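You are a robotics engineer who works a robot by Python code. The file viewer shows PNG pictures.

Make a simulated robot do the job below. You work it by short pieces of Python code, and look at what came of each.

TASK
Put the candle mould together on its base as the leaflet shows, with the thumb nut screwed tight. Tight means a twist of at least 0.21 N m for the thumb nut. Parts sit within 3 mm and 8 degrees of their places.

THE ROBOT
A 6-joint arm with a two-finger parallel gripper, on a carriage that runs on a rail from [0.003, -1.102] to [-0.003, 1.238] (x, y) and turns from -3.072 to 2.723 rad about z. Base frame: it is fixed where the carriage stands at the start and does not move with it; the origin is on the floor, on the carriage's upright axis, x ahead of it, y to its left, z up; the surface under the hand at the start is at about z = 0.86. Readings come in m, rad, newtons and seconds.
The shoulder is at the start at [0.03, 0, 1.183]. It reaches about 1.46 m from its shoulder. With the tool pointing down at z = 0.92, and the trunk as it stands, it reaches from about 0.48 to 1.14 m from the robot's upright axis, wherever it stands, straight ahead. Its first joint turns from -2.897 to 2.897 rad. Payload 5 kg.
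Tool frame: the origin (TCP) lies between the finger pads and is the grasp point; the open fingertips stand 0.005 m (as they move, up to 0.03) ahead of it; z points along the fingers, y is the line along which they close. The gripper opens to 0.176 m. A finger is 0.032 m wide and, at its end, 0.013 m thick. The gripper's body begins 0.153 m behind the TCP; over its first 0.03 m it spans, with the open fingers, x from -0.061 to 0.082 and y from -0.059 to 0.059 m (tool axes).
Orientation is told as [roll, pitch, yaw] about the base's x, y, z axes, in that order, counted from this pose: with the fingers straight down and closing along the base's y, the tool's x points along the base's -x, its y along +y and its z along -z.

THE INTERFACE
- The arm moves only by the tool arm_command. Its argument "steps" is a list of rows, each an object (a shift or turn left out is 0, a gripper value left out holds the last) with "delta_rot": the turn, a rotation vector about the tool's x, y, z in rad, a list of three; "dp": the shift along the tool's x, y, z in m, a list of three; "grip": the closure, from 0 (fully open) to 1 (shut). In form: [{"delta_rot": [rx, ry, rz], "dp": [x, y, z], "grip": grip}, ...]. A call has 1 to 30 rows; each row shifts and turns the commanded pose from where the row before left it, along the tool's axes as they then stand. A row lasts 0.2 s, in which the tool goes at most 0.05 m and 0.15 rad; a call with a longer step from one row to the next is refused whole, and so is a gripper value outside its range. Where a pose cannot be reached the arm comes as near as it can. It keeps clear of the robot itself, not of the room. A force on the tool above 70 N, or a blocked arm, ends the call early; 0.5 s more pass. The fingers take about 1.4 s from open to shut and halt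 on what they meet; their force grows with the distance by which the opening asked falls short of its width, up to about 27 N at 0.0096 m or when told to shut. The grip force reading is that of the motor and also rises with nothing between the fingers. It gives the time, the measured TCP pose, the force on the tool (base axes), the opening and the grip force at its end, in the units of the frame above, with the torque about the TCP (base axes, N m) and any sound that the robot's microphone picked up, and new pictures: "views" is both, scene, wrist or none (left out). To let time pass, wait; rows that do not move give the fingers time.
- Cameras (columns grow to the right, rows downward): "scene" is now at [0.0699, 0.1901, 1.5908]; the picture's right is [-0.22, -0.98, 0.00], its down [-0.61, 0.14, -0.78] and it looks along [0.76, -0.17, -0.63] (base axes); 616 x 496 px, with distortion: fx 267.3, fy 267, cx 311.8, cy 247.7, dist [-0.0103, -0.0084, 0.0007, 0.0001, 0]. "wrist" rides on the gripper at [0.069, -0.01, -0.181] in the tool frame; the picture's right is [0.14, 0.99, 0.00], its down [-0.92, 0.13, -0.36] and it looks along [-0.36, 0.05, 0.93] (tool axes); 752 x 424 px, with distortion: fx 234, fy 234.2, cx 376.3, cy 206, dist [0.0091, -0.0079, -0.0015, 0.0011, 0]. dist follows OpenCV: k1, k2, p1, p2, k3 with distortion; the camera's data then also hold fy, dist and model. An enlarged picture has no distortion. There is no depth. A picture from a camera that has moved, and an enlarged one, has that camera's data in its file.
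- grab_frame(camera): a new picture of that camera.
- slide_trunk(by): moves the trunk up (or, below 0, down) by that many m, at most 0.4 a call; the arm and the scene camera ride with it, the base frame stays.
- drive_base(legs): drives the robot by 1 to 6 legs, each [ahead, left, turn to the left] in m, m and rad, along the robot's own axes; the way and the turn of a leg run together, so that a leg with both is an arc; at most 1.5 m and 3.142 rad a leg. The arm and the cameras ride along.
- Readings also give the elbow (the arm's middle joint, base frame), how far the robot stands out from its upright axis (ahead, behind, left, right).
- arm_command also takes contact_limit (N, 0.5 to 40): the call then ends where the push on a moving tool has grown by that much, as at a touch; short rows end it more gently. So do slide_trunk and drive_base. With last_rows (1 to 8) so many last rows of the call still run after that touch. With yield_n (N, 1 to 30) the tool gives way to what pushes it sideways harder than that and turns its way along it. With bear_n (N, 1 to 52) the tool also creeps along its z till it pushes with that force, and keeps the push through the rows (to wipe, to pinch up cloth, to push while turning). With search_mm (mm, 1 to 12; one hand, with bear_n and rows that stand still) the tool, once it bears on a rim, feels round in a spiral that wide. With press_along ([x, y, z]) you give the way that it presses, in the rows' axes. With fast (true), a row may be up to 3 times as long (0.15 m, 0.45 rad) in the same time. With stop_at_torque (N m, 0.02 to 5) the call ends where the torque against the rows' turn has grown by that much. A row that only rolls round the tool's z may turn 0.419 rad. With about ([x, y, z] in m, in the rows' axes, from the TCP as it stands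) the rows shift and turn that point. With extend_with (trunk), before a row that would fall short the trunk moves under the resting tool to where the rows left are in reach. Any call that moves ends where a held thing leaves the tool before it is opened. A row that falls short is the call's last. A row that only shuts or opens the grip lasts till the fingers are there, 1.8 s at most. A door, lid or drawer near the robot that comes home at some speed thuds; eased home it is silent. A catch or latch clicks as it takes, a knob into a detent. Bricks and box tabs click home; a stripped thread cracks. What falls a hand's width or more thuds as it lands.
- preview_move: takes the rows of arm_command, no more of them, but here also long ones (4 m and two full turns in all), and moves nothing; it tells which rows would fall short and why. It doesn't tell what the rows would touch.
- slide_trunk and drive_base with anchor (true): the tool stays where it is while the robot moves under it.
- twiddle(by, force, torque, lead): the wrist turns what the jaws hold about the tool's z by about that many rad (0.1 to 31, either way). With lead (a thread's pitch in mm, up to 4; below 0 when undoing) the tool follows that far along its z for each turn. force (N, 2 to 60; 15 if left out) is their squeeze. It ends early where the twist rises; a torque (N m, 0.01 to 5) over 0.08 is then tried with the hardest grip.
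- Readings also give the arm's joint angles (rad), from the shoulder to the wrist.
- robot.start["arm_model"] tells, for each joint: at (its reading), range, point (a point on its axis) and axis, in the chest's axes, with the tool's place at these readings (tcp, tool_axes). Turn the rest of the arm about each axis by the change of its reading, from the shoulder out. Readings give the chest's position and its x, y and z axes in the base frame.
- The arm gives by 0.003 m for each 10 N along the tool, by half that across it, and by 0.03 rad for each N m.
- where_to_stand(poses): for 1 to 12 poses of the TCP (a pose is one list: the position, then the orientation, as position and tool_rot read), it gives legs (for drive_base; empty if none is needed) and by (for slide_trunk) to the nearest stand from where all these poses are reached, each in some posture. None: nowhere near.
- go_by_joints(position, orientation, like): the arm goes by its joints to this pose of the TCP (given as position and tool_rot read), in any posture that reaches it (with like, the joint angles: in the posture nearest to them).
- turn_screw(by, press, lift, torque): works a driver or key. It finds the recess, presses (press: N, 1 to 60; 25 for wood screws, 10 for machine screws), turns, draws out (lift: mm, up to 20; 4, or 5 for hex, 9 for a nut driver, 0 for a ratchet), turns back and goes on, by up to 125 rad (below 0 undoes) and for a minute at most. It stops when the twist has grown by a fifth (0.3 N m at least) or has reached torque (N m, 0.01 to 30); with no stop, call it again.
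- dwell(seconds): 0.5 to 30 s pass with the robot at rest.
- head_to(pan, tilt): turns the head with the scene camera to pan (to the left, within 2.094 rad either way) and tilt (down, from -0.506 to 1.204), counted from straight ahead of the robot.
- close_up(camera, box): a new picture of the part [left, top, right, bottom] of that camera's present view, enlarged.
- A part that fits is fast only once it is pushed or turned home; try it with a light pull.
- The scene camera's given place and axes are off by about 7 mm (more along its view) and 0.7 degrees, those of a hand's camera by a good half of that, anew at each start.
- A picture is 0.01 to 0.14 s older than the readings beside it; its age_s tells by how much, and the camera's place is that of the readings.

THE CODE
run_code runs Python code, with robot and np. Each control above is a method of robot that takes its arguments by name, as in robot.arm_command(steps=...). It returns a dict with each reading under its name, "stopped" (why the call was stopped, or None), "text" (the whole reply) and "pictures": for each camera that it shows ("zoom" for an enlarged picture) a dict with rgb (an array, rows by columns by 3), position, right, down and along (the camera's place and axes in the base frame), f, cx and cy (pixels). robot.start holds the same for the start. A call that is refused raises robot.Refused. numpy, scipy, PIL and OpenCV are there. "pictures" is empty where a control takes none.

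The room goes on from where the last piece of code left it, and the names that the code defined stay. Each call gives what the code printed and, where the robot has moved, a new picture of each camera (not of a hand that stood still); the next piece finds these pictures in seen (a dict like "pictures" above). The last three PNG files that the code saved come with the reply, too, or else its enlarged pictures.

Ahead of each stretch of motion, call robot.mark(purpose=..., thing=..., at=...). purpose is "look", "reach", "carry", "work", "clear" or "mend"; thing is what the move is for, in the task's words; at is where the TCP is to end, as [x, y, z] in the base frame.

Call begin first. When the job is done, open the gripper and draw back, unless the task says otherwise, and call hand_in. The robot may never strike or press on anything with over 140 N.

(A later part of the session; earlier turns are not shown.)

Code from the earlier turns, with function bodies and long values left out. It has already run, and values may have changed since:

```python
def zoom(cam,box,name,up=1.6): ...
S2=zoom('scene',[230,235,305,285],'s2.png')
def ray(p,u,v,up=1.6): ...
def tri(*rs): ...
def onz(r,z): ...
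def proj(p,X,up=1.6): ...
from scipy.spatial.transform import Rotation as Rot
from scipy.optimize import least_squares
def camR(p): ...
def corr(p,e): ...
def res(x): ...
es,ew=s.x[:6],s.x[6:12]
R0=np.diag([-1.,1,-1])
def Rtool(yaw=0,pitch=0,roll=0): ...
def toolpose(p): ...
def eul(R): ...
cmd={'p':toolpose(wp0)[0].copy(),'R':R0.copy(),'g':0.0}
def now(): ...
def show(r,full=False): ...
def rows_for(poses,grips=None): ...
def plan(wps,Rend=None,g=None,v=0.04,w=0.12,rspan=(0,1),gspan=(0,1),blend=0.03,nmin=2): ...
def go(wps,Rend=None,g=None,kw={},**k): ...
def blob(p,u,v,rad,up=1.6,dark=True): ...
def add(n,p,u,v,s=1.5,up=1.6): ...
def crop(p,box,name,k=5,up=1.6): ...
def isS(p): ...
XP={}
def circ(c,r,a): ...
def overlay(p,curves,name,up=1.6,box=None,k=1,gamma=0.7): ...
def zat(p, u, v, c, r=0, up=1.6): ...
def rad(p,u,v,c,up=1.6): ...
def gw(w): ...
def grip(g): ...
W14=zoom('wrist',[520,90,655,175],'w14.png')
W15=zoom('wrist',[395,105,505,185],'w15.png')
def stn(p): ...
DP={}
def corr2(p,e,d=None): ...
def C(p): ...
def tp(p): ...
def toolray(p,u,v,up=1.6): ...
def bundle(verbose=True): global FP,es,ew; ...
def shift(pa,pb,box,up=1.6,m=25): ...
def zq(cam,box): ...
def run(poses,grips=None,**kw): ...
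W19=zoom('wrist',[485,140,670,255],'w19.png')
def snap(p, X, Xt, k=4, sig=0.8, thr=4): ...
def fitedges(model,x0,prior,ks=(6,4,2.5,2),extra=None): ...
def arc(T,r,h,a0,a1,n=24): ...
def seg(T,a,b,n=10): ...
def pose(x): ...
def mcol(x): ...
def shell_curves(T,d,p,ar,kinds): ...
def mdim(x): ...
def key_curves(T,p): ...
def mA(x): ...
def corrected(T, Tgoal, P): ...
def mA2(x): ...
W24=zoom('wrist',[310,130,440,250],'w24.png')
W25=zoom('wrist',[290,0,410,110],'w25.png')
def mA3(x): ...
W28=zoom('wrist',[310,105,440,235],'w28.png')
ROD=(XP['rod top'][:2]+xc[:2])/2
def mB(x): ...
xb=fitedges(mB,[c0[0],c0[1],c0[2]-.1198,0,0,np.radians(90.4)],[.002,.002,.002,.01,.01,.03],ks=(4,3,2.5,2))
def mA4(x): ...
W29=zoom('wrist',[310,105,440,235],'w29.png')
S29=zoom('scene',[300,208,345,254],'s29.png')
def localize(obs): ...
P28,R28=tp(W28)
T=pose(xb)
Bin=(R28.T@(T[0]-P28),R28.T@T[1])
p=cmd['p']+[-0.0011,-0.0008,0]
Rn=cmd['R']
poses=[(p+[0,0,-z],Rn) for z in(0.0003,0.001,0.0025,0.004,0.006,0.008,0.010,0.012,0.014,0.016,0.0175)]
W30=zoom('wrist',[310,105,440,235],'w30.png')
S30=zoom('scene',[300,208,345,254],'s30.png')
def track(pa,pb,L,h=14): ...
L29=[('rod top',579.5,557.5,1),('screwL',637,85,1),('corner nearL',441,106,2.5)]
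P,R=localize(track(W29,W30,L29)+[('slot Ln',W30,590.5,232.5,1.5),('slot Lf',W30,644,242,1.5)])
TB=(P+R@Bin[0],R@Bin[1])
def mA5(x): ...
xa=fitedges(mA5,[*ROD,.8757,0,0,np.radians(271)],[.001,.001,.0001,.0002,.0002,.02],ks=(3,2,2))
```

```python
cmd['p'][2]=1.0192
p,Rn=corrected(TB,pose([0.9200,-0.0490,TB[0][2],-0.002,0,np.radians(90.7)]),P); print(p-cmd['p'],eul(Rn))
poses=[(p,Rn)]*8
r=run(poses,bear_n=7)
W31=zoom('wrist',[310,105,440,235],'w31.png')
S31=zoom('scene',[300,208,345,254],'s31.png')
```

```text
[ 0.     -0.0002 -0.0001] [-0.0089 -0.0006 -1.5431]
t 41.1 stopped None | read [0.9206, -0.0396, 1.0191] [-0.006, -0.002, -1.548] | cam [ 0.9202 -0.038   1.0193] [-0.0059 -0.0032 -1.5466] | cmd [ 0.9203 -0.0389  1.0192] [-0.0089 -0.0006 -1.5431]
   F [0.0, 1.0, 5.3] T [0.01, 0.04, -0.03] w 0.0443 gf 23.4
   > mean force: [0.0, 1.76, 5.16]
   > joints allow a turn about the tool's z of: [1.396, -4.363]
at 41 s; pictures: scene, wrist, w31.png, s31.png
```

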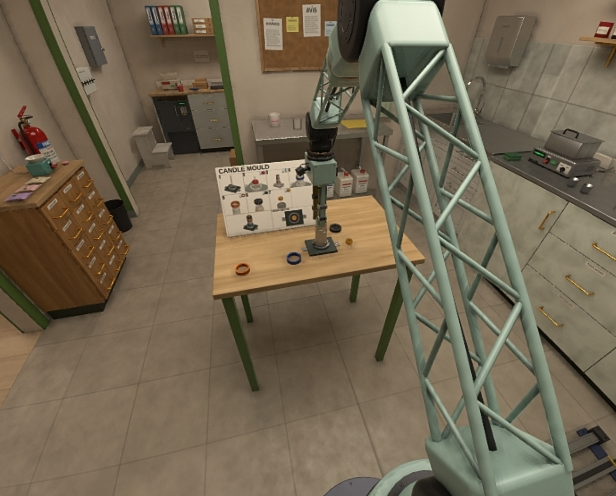

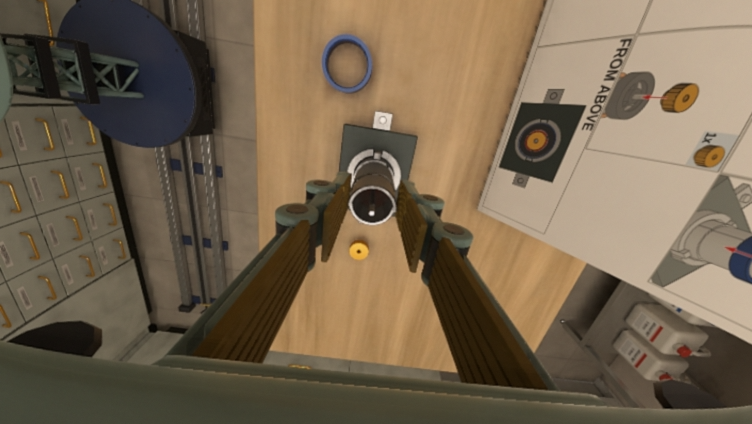

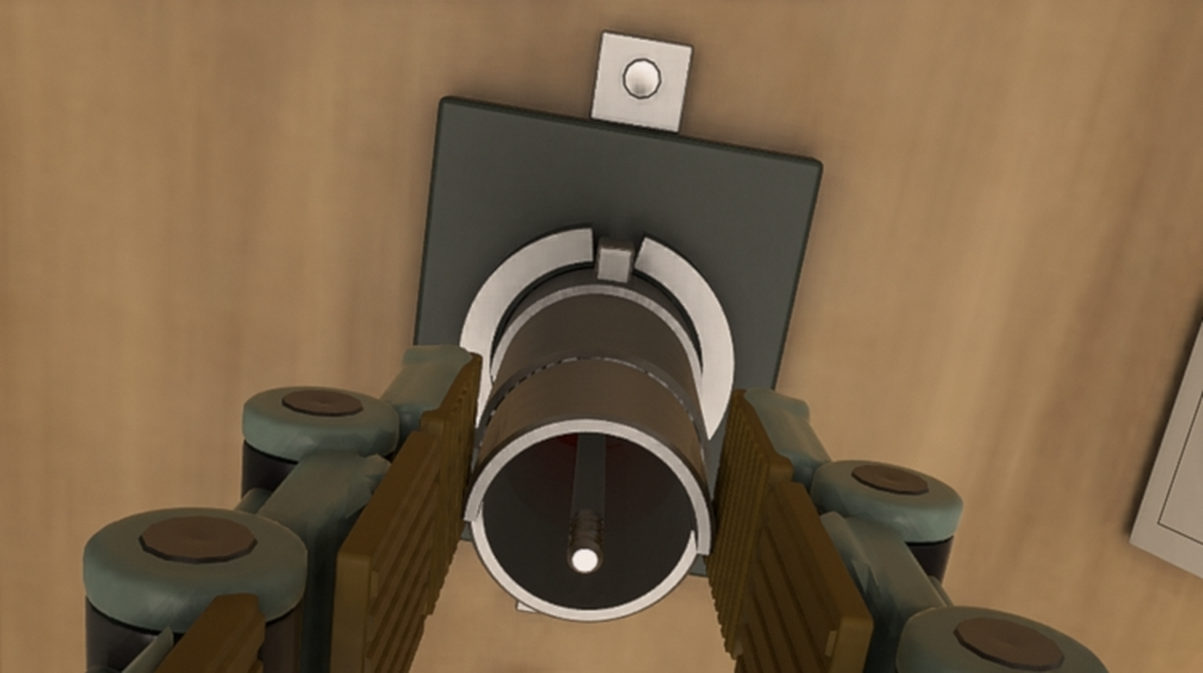

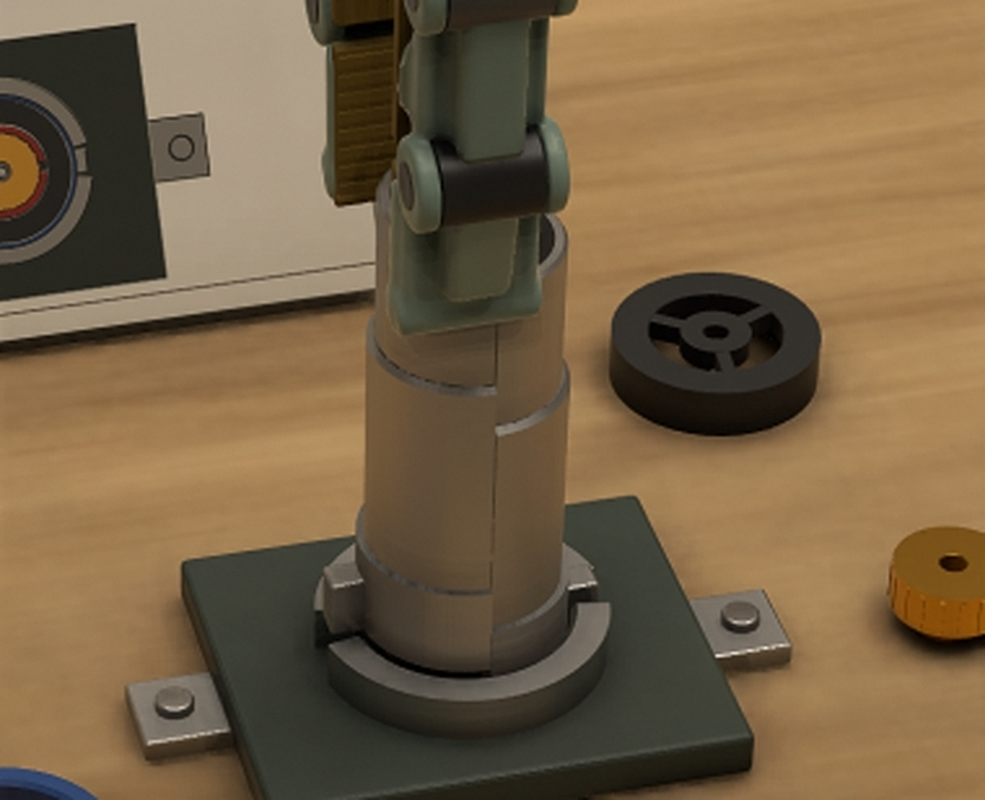

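```python
cmd['p'][2]=1.0172
robot.mark(purpose='carry',thing='second shell half',at=[0.9203,-0.0389,1.019])
p=cmd['p']+[0,0.0002,0.0018]
r=run([(p,cmd['R']),(p,cmd['R'])],[None,gw(0.048)])
W32=zoom('wrist',[310,105,440,235],'w32.png')
S32=zoom('scene',[300,208,345,254],'s32.png')
```

```text
t 42.0 stopped None | read [0.9208, -0.0401, 1.0177] [-0.006, -0.002, -1.548] | cam [ 0.9201 -0.0393  1.0186] [-0.0055 -0.0024 -1.5464] | cmd [ 0.9203 -0.0387  1.019 ] [-0.0089 -0.0006 -1.5431]
   F [0.6, 0.5, -0.2] T [-0.01, 0.01, 0.01] w 0.0482 gf 0.0
   > joints allow a turn about the tool's z of: [1.396, -4.363]
at 42 s; pictures: scene, wrist, w32.png, s32.png
```

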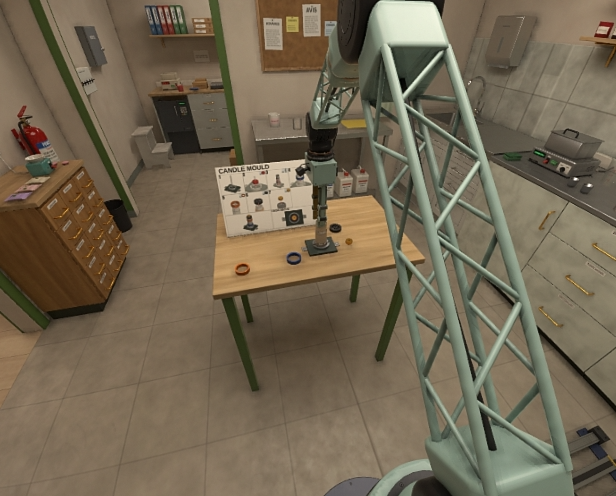

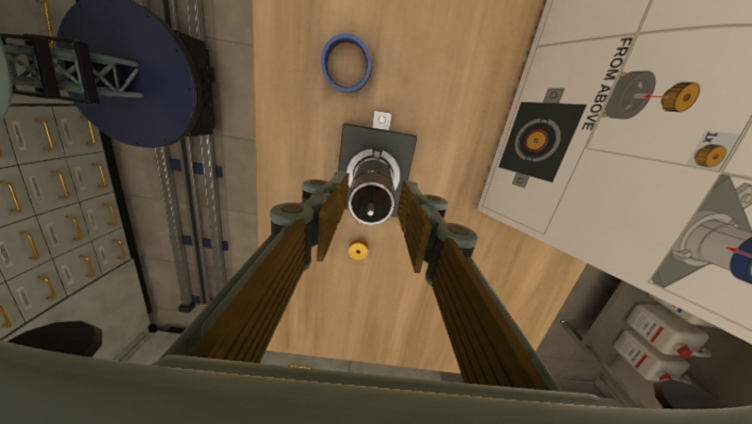

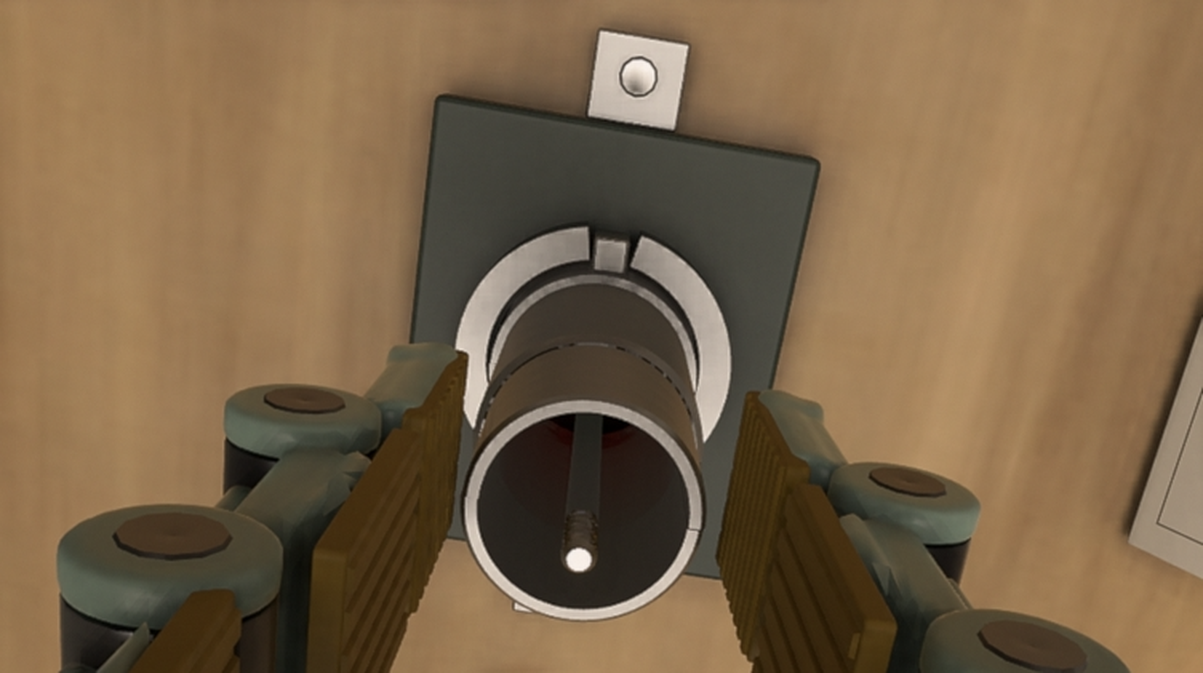

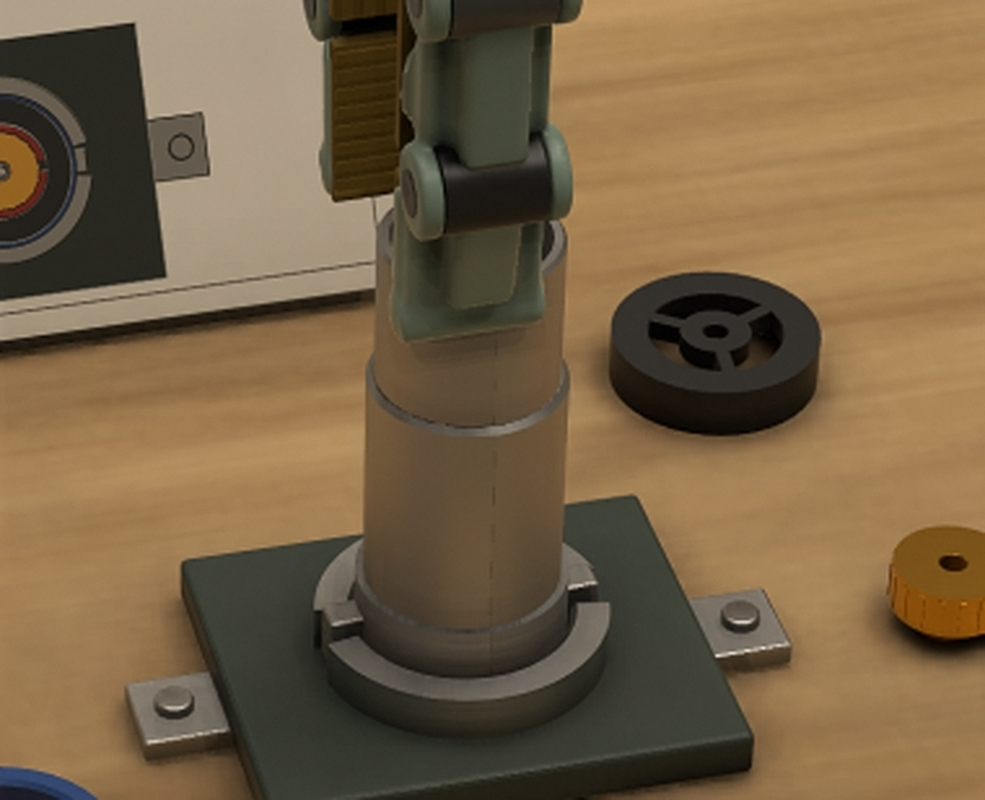

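```python
P,R=localize(track(W30,W32,[('rod top',585,560,1),('screwL',640,84,1),('corner nearL',443.5,105,2.5)])+[('slot Ln',W32,588.5,226,1.5),('slot Lf',W32,642,235.5,1.5)])
I3=np.eye(3)
def mtop(x): return [(W32,*arc((np.r_[x[:2],0],I3),.019,x[2],0,350,48))]
xt=fitedges(mtop,[*ROD,.9955],[.002,.002,.0003],ks=(3,2)); print('mould top',xt,xt[:2]-ROD)
def mblue(x):
    T=(np.r_[x[:2],0],I3); ro,ri,z1,z0=x[2:]
    return [(W25,*arc(T,ro,z1,0,350,48)),(W15,*arc(T,ro,z1,0,200)),(W19,*arc(T,ro,z1,0,350,48)),(S2,*arc(T,ro,z1,0,350,48)),(S2,*arc(T,ro,z0,120,230)),(W15,*arc(T,ri,z0,30,130)),(W25,*arc(T,ri,z0,220,320)),(W19,*arc(T,ro,z0,230,330))]
xbl=fitedges(mblue,[.866,.0768,.030,.0243,.8795,.8635],[.003]*6,ks=(5,3,2)); print('blue',xbl)
o=onz(ray(C(W24),460,540),.8795); print(o,onz(ray(C(S2),160,501),.8795))
def mor(x):
    T=(np.r_[x[:2],0],I3); ro,ri,z1,z0=x[2:]
    return [(W24,*arc(T,ro,z1,30,330,48)),(S2,*arc(T,ro,z1,0,350,48)),(S2,*arc(T,ro,z0,130,240)),(W24,*arc(T,ri,z0,40,140)),(W14,*arc(T,ro,z1,-60,120))]
xo=fitedges(mor,[o[0],o[1],.028,.0223,.8795,.8635],[.003]*6,ks=(6,4,3,2)); print('orange',xo)
overlay(S2,[X for p,X,_ in mblue(xbl)+mor(xo) if p is S2],'o1.png'); overlay(W24,[X for p,X,_ in mor(xo) if p is W24],'o2.png',box=(330,400,600,660),k=2)
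```

```text
loc [ 0.0008  0.0005 -0.0007 -0.0009 -0.0001 -0.0001] [ 0.3 -0.7  0.4  0.4 -0.6 -0.2 -0.2  0.4 -0.   0.3]
edges [(48, 0.21)]
mould top [ 0.9202 -0.0497  0.9932] [ 0.0003 -0.0005]
edges [(48, 0.11), (24, 0.12), (48, 0.19), (48, 0.49), (24, 0.42), (24, 0.23), (23, 0.19), (24, 0.27)]
blue [0.867  0.0766 0.0297 0.0246 0.8789 0.8633]
[0.8503 0.2796 0.8795] [0.8493 0.2804 0.8795]
edges [(48, 0.16), (48, 0.38), (24, 0.15), (24, 0.09), (24, 0.23)]
orange [0.8505 0.2806 0.0277 0.0227 0.8789 0.8633]
at 42 s; pictures: o1.png, o2.png
```

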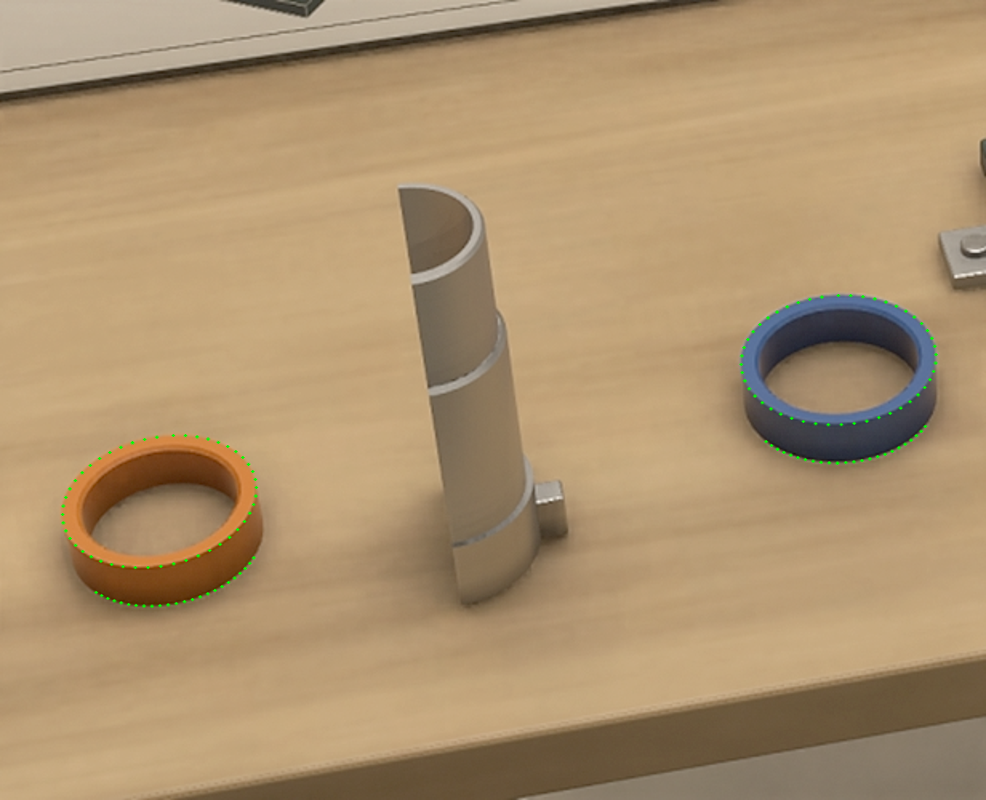

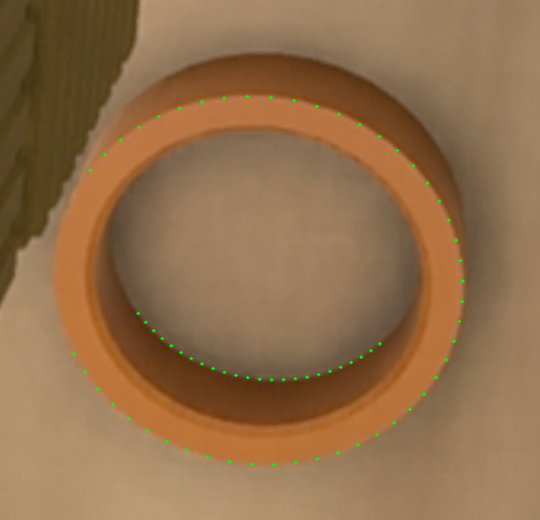

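```python
p=cmd['p']; t=np.array([0.8665,0.0772,0.8935])
robot.mark(purpose='reach',thing='blue ring',at=[float(a) for a in t])
r=go([[p[0],p[1],1.07],[t[0],t[1],1.05],t],Rend=R0,g=gw(0.076),rspan=(0.1,0.78),gspan=(0.02,0.5),w=0.14,blend=0.035)
W33=zoom('wrist',[310,130,440,250],'w33.png')
S33=zoom('scene',[275,210,345,272],'s33.png')
```

```text
t 46.2 stopped None | read [0.8655, 0.0775, 0.8927] [0.001, -0.001, 0.003] | cam [0.8635 0.0773 0.8929] [-0.0009 -0.0032  0.0051] | cmd [0.8665 0.0772 0.8935] [0. 0. 0.]
   F [-0.3, 0.5, -0.3] T [-0.01, 0.0, 0.03] w 0.0759 gf 0.1
   > joints allow a turn about the tool's z of: [2.793, -2.967]
at 46 s; pictures: scene, wrist, w33.png, s33.png
```

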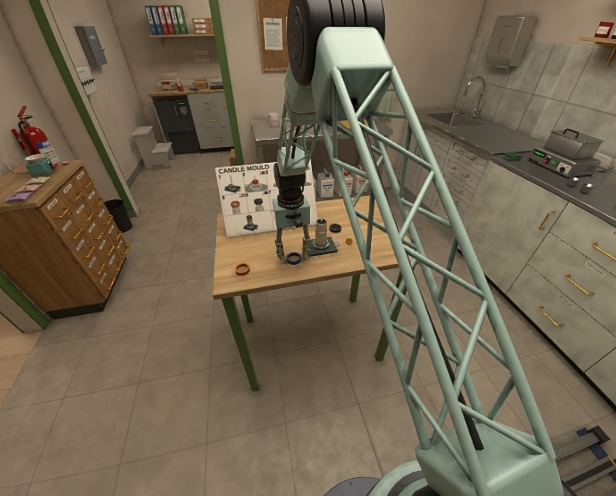

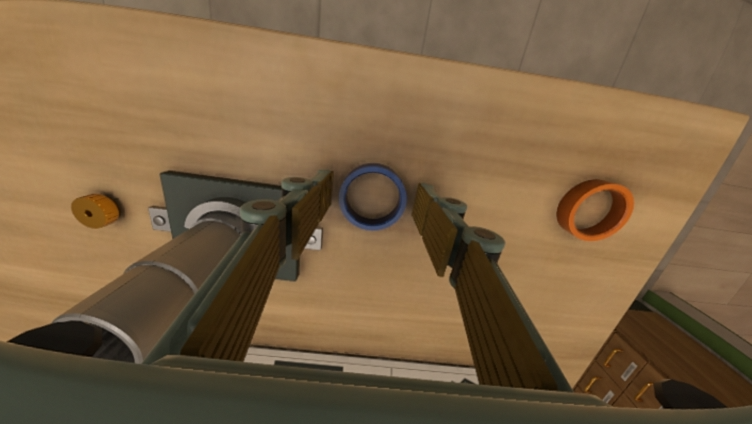

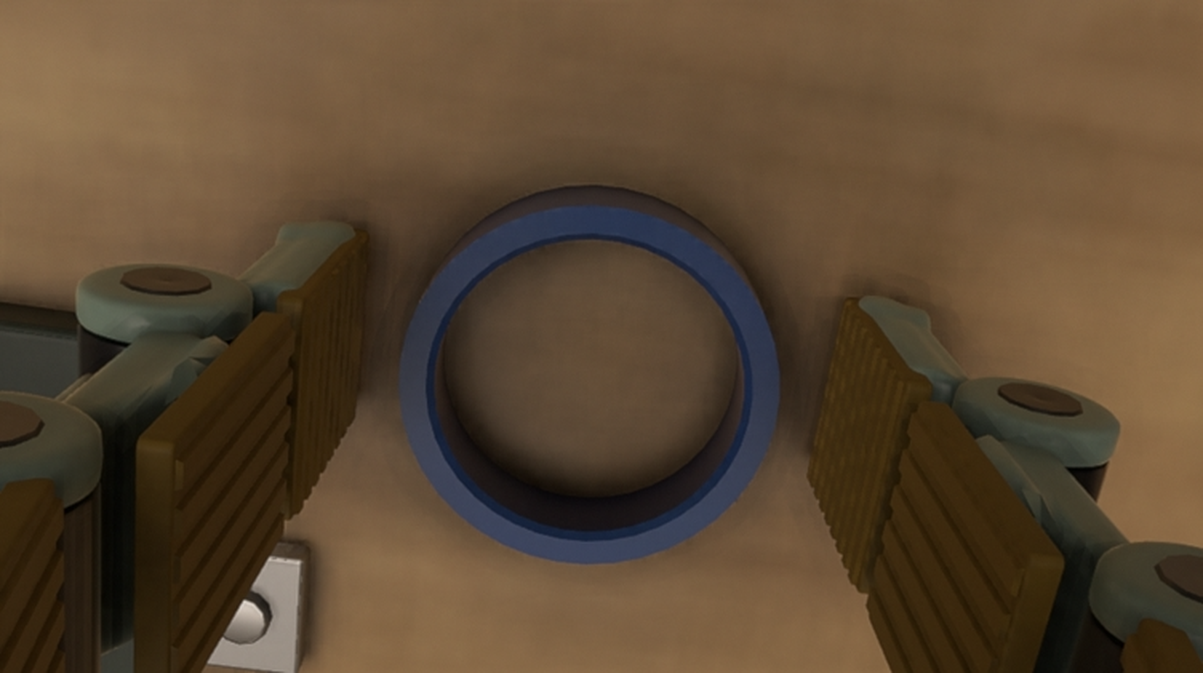

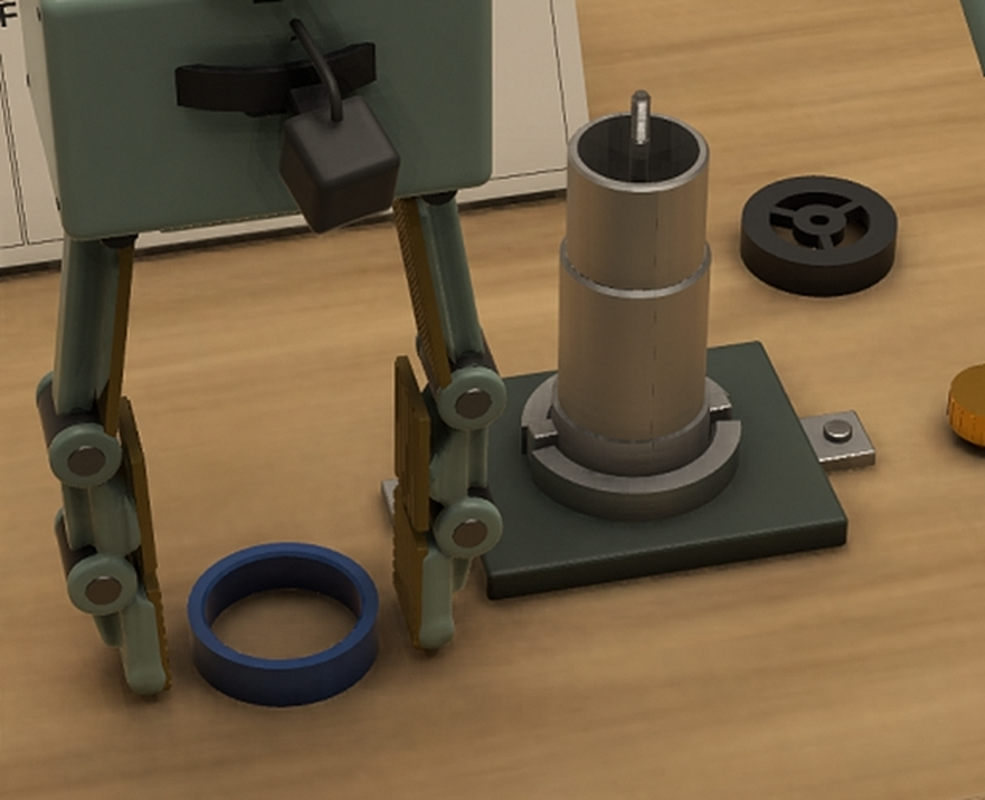

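```python
r=grip(gw(0.050))
W34=zq('wrist',[310,130,440,250])
def ring_in_tool(p,ro,z,x0=(0,0),spans=((-60,60),(120,240))):
    P,R=tp(p)
    def m(x):
        T=(P+R@[x[0],x[1],x[2]],R); return [(p,*arc(T,ro,0,*s)) for s in spans]
    return fitedges(m,[*x0,z],[.003,.003,.0003],ks=(8,5,3,2))
hb=ring_in_tool(W34,.0297,0.8928-0.8791,(-0.002,0)); print(hb)
t=np.r_[ROD-(R0@hb)[:2]+[0.0005,0],1.032]; p=cmd['p']; print(t)
robot.mark(purpose='carry',thing='blue ring',at=[float(t[0]),float(t[1]),0.929])
r=go([[p[0],p[1],1.075],[t[0],t[1],1.07],t],blend=0.04)
W35=zoom('wrist',[310,120,440,250],'w35.png')
S35=zoom('scene',[295,195,350,260],'s35.png')
```

```text
t 47.0 stopped None | read [0.8655, 0.0774, 0.8924] [-0.002, -0.004, -0.006] | cam [0.8639 0.0769 0.8929] [-0.0003 -0.0037 -0.0037] | cmd [0.8665 0.0772 0.8935] [0. 0. 0.]
   F [-0.1, 0.2, 0.5] T [0.0, -0.03, 0.02] w 0.0582 gf 21.0
   > mean force: [0.12, 0.18, 0.04]
   > joints allow a turn about the tool's z of: [2.793, -2.967]
edges [(23, 0.07), (24, 0.03)]
[-0.0027 -0.      0.0135]
[ 0.9177 -0.0491  1.032 ]
t 49.6 stopped None | read [0.9182, -0.0499, 1.0289] [-0.002, 0.001, -0.002] | cam [ 0.9176 -0.0486  1.0298] [-0.0027 -0.0011 -0.0021] | cmd [ 0.9177 -0.0491  1.032 ] [0. 0. 0.]
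   F [0.5, 0.4, -0.4] T [0.0, -0.02, 0.02] w 0.0582 gf 21.6
   > joints allow a turn about the tool's z of: [2.967, -2.967]
at 50 s; pictures: scene, wrist, w35.png, s35.png
```

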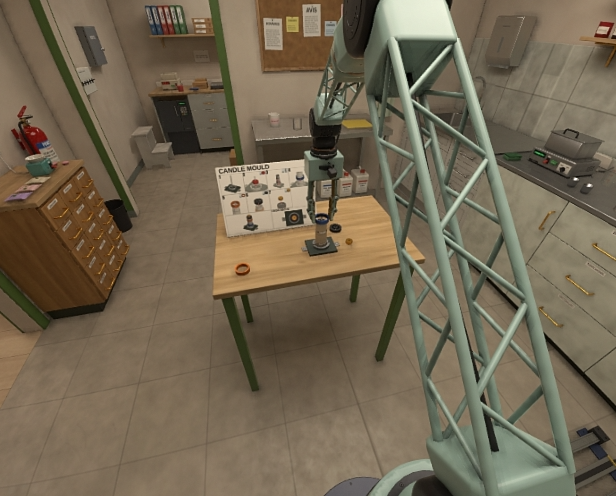

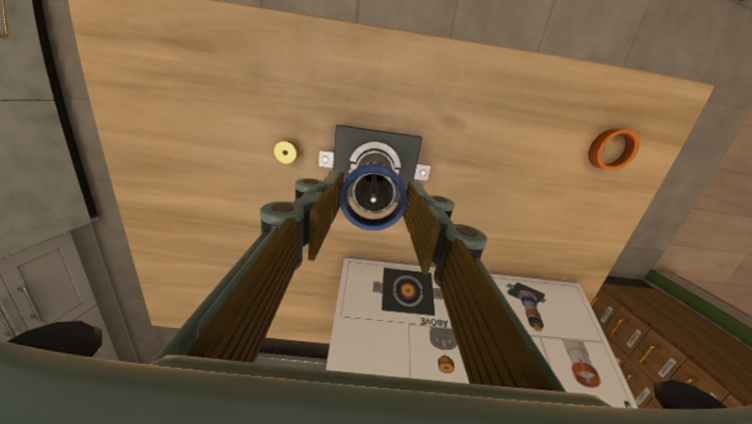

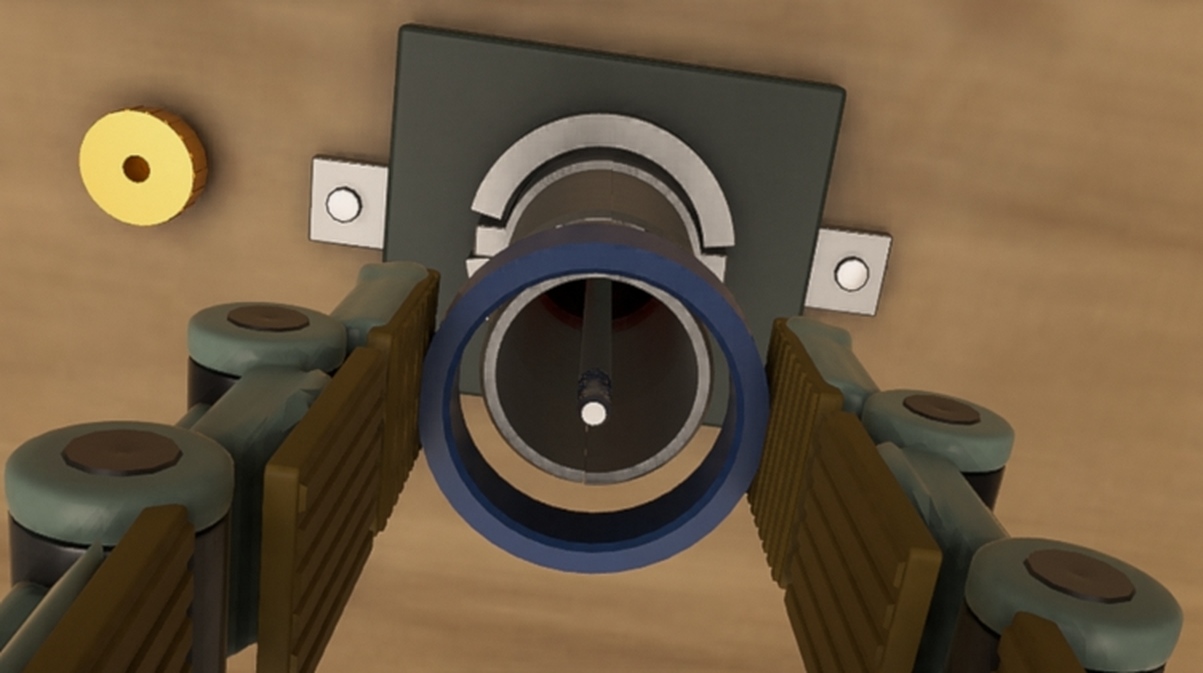

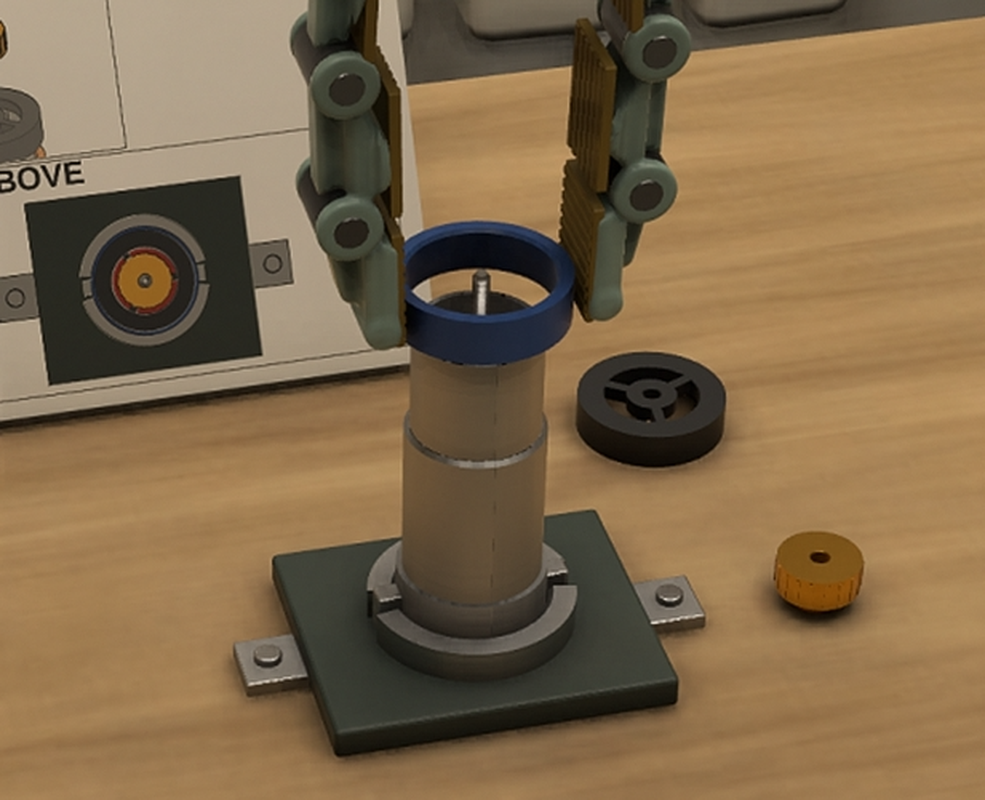

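```python
P,R=localize([('rod top',W35,594,412.5,1),('screwR',W35,343,204,1),('screwL',W35,852,274,1),('nut hole',W35,*blob(W35,137,169,13),0.8),('slot Ln',W35,735,245.5,1.5),('slot Rn',W35,470.5,208.5,1.5)])
def mtop(x): return [(W35,*arc((np.r_[x[:2],0],I3),x[2],.9955,-130,130,48))]
xt=fitedges(mtop,[*ROD,.019],[.002,.002,.001],ks=(3,2)); print('mould top',xt,xt[:2]-ROD)
def mring(x,Wp,Sp,ro):
    T=pose([*x[:5],0]); return [(Wp,*arc(T,ro,0,-60,60)),(Wp,*arc(T,ro,0,120,240)),(Sp,*arc(T,ro,0,-50,40)),(Sp,*arc(T,ro,0,120,220)),(Sp,*arc(T,ro,-.0158,120,220))]
c0=P+R@hb; xr=fitedges(lambda x:mring(x,W35,S35,.0297),[*c0,0,0],[.002,.002,.002,.02,.02],ks=(4,3,2)); print(c0,xr,'ring-mould',xr[:2]-xt[:2],np.degrees(xr[3:]),P,eul(R))
```

```text
loc [ 0.0001 -0.0005 -0.0003  0.0008 -0.      0.0005] [-0.6 -0.1  0.3  0.7  0.3 -0.2  0.1 -0.2 -0.4 -0.7  0.3  0.4]
edges [(48, 0.16)]
mould top [ 0.9202 -0.0489  0.0188] [0.0003 0.0003]
edges [(24, 0.16), (24, 0.15), (24, 0.15), (24, 0.06), (24, 0.08)]
[ 0.9204 -0.0492  1.0161] [ 0.9202 -0.0492  1.0167 -0.0016  0.0085] ring-mould [ 0.     -0.0004] [-0.0913  0.488 ] [ 0.9177 -0.0491  1.0296] [-0.0019 -0.0011 -0.0016]
at 50 s; pictures: none, as the robot has not moved
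```

```python
p=cmd['p']+[-0.0003,0.0002,0]
robot.mark(purpose='carry',thing='blue ring',at=[float(p[0]),float(p[1]),0.929])
zs=list(np.arange(0.005,0.0951,0.005))+[0.098,0.1005,0.103,0.105,0.107]
r=run([(p+[0,0,-z],R0) for z in zs],contact_limit=8)
W36=zoom('wrist',[310,120,440,250],'w36.png')
S36=zoom('scene',[295,205,350,260],'s36.png')
```

```text
t 55.1 stopped stopped in row 24: the force on the tool changed by as much as was asked; the commanded pose now lies on the row's line, as far along as the tool got | read [0.9176, -0.0496, 0.9284] [0.0, 0.001, -0.002] | cam [ 0.9172 -0.0496  0.9278] [-0.0014  0.0008 -0.0022] | cmd [ 0.9174 -0.0489  0.9281] [0. 0. 0.]
   F [-0.3, -0.3, 0.2] T [0.01, -0.01, 0.04] w 0.0582 gf 20.5
   > joints allow a turn about the tool's z of: [2.967, -2.967]
   > stopped in row 24: the force on the tool changed by as much as was asked; the commanded pose now lies on the row's line, as far along as the tool got
at 55 s; pictures: scene, wrist, w36.png, s36.png
```

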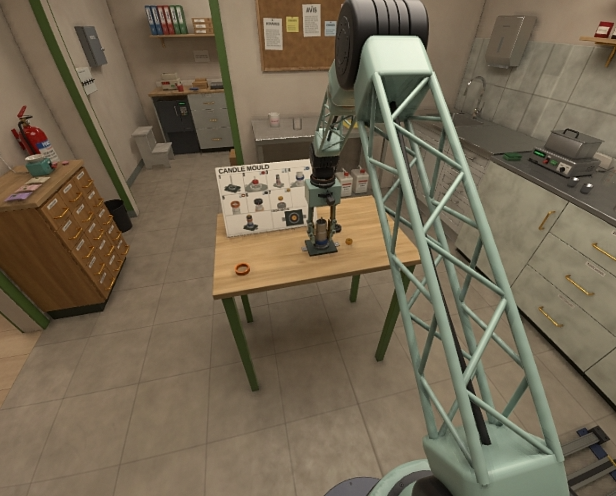

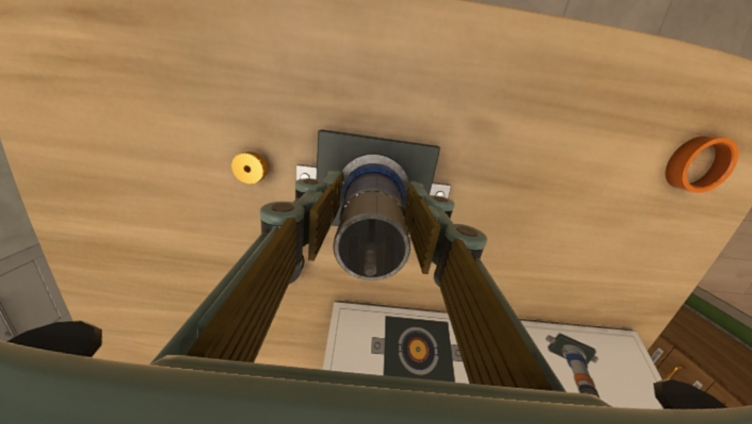

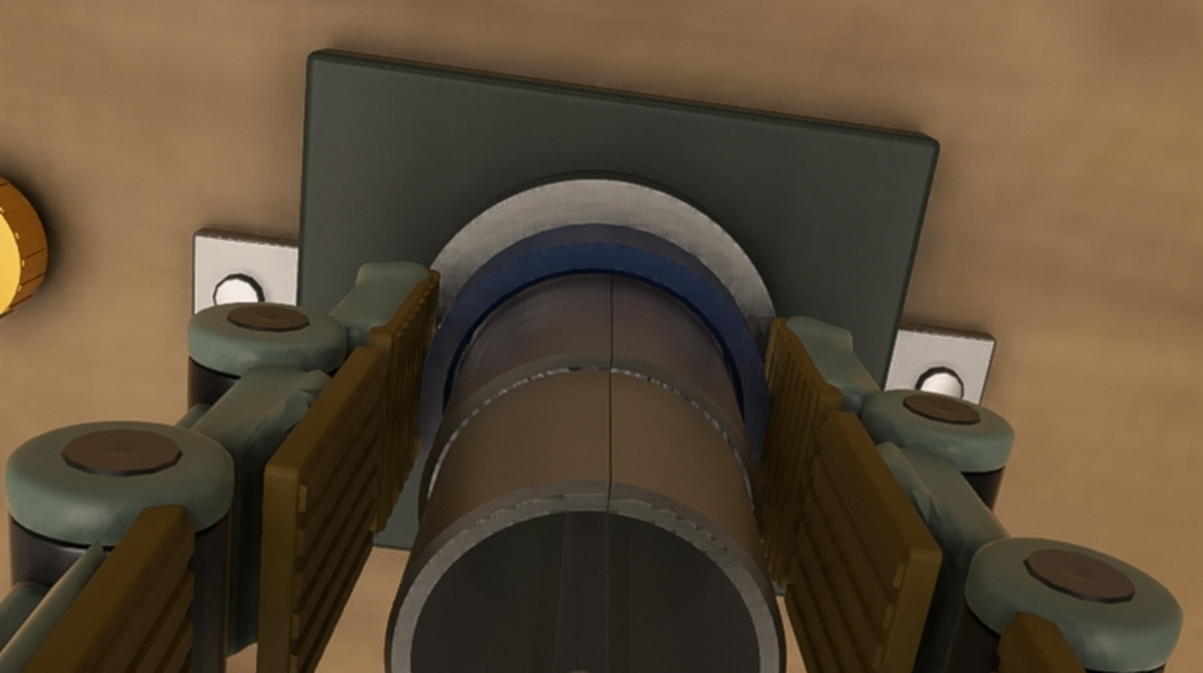

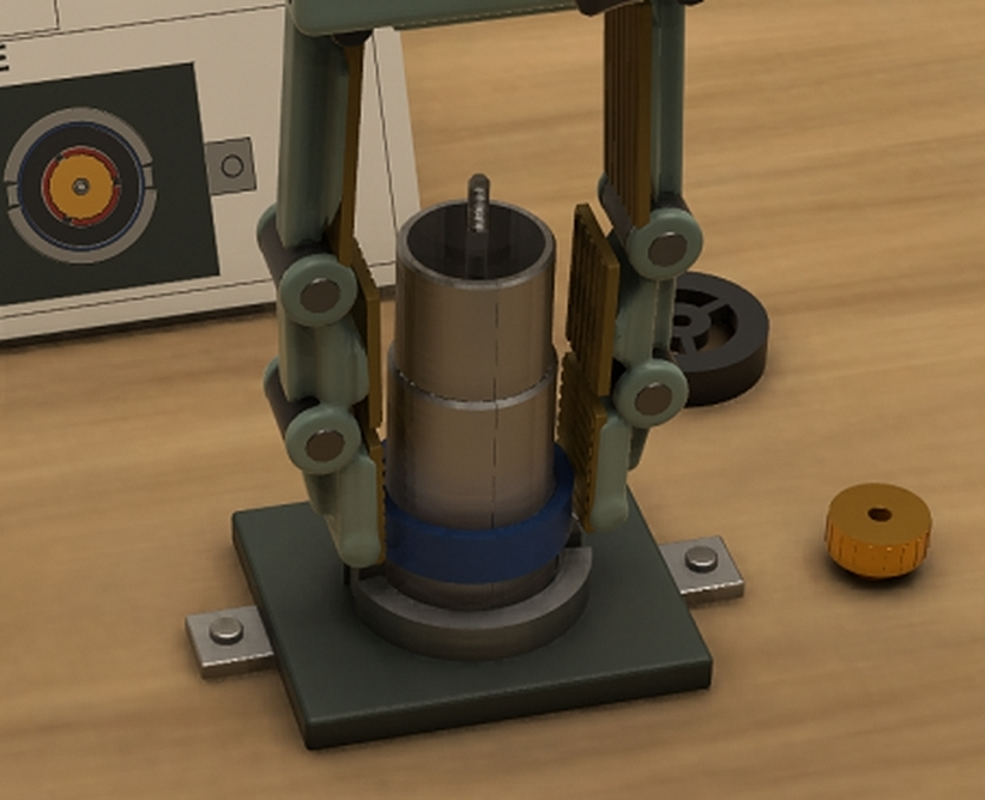

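```python
robot.mark(purpose='clear',thing='blue ring',at=[float(a) for a in cmd['p']])
r=grip(gw(0.076))
p=cmd['p']; t=np.array([0.8505,0.2812,0.8935])
robot.mark(purpose='reach',thing='orange ring',at=[float(a) for a in t])
r=go([[0.838,p[1],0.975],[t[0],t[1],0.965],t],g=gw(0.072),gspan=(0.4,0.8),blend=0.025,v=0.035)
W37=zoom('wrist',[310,130,440,250],'w37.png')
S37=zoom('scene',[295,205,350,260],'s37.png')
```

```text
t 55.6 stopped None | read [0.9176, -0.0496, 0.9283] [0.0, 0.001, -0.002] | cam [ 0.9172 -0.0496  0.9278] [-0.0014  0.0009 -0.0021] | cmd [ 0.9174 -0.0489  0.9281] [0. 0. 0.]
   F [-0.6, 0.5, 0.3] T [0.02, -0.02, 0.01] w 0.0769 gf 0.1
   > mean force: [-0.03, -0.25, 0.2]
   > joints allow a turn about the tool's z of: [2.967, -2.967]
t 59.3 stopped None | read [0.8494, 0.2804, 0.8946] [0.004, 0.003, -0.002] | cam [0.8495 0.2804 0.8939] [ 0.0033  0.0025 -0.0022] | cmd [0.8505 0.2812 0.8935] [0. 0. 0.]
   F [-0.6, -0.8, -0.4] T [-0.04, 0.02, 0.02] w 0.0728 gf 0.0
   > joints allow a turn about the tool's z of: [2.618, -3.316]
at 59 s; pictures: scene, wrist, w37.png, s37.png
```

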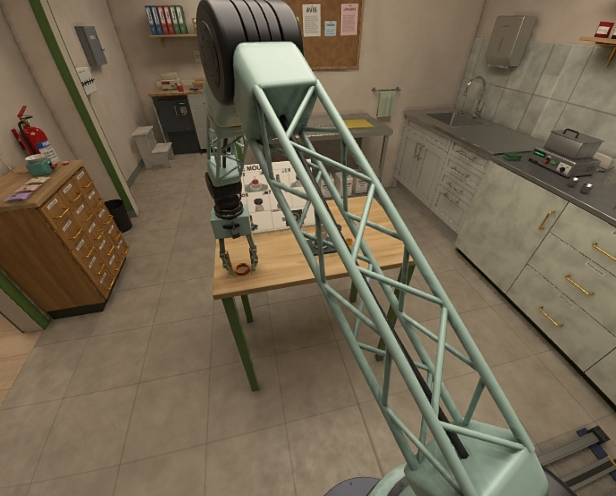

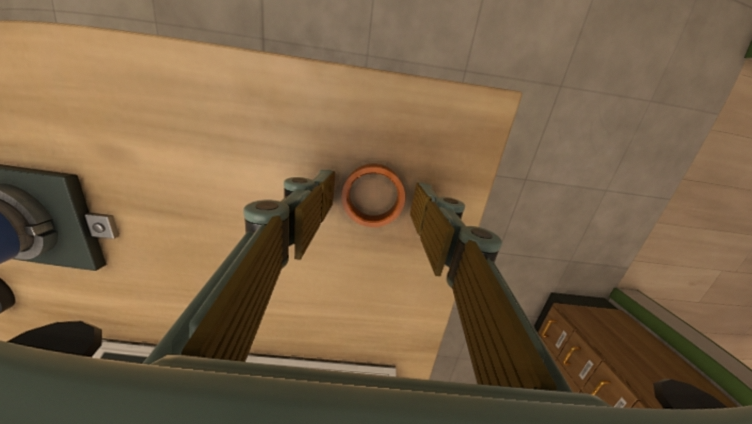

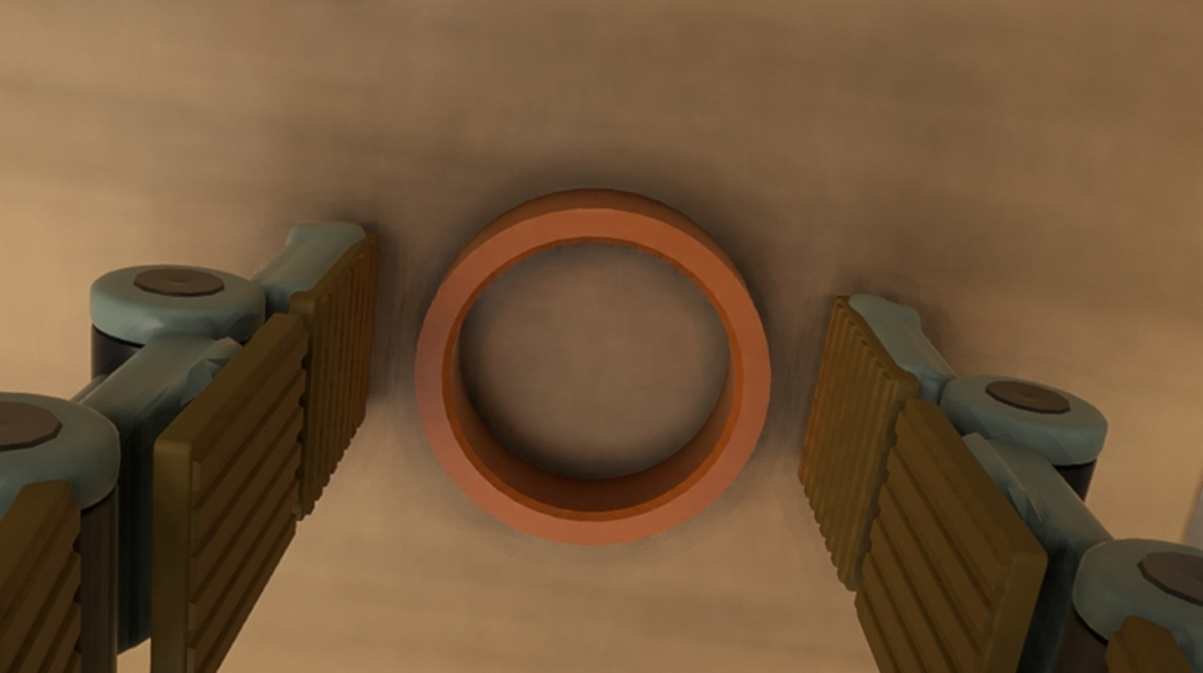

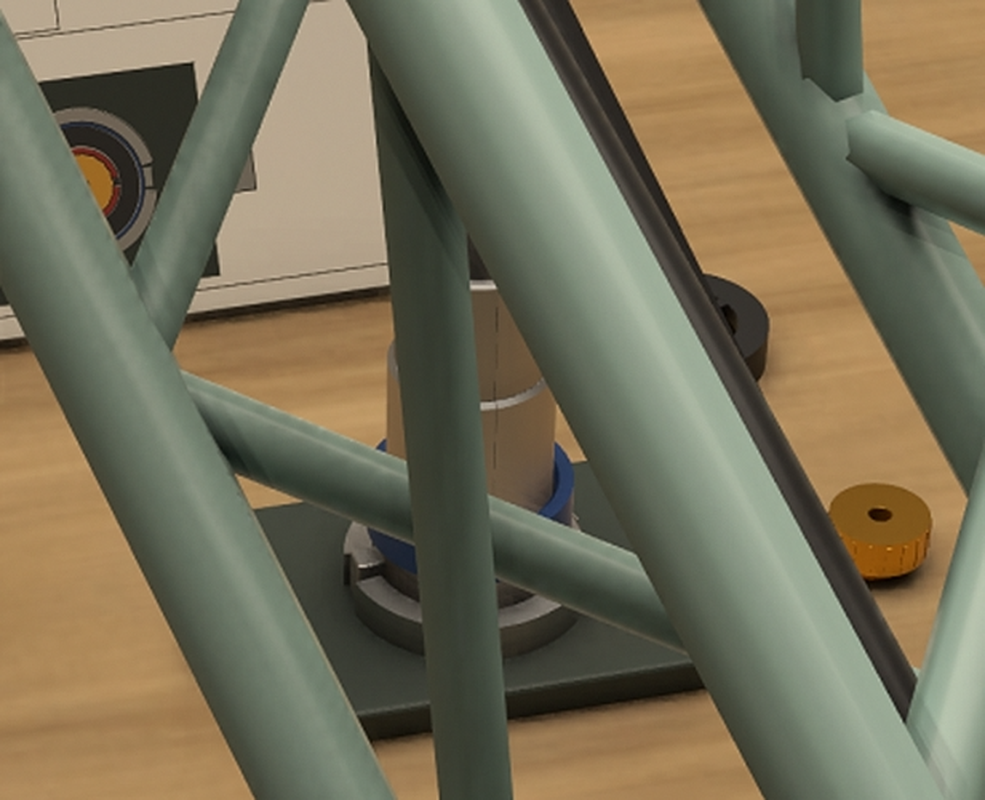

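```python
r=grip(gw(0.046))
W38=zq('wrist',[310,130,440,250])
ho=ring_in_tool(W38,.0277,0.8942-0.8791,(-0.001,0)); print(ho)
t=np.r_[xt[:2]-(R0@ho)[:2],1.034]; p=cmd['p']; print(t)
robot.mark(purpose='carry',thing='orange ring',at=[float(t[0]),float(t[1]),0.989])
r=go([[p[0],p[1],0.95],[0.90,0.04,1.072],[t[0],t[1],1.072],t],blend=0.04)
W39=zoom('wrist',[310,120,440,250],'w39.png')
S39=zoom('scene',[295,195,350,260],'s39.png')
```

```text
t 60.0 stopped None | read [0.8493, 0.2805, 0.8947] [0.004, 0.003, -0.002] | cam [0.8493 0.2805 0.8939] [ 0.0035  0.0022 -0.0022] | cmd [0.8505 0.2812 0.8935] [0. 0. 0.]
   F [-0.6, -1.0, 0.5] T [-0.02, 0.01, 0.02] w 0.0544 gf 21.5
   > mean force: [0.06, -0.34, 0.26]
   > joints allow a turn about the tool's z of: [2.618, -3.316]
edges [(23, 0.11), (24, 0.04)]
[-0.0011 -0.      0.0135]
[ 0.9191 -0.0488  1.034 ]
t 63.1 stopped None | read [0.919, -0.0481, 1.0344] [-0.003, -0.003, 0.001] | cam [ 0.9189 -0.0462  1.0344] [-0.0003 -0.0014  0.    ] | cmd [ 0.9191 -0.0488  1.034 ] [0. 0. 0.]
   F [0.3, 0.9, 0.6] T [-0.01, 0.0, 0.0] w 0.0544 gf 21.3
   > joints allow a turn about the tool's z of: [2.967, -2.967]
at 63 s; pictures: scene, wrist, w39.png, s39.png
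```

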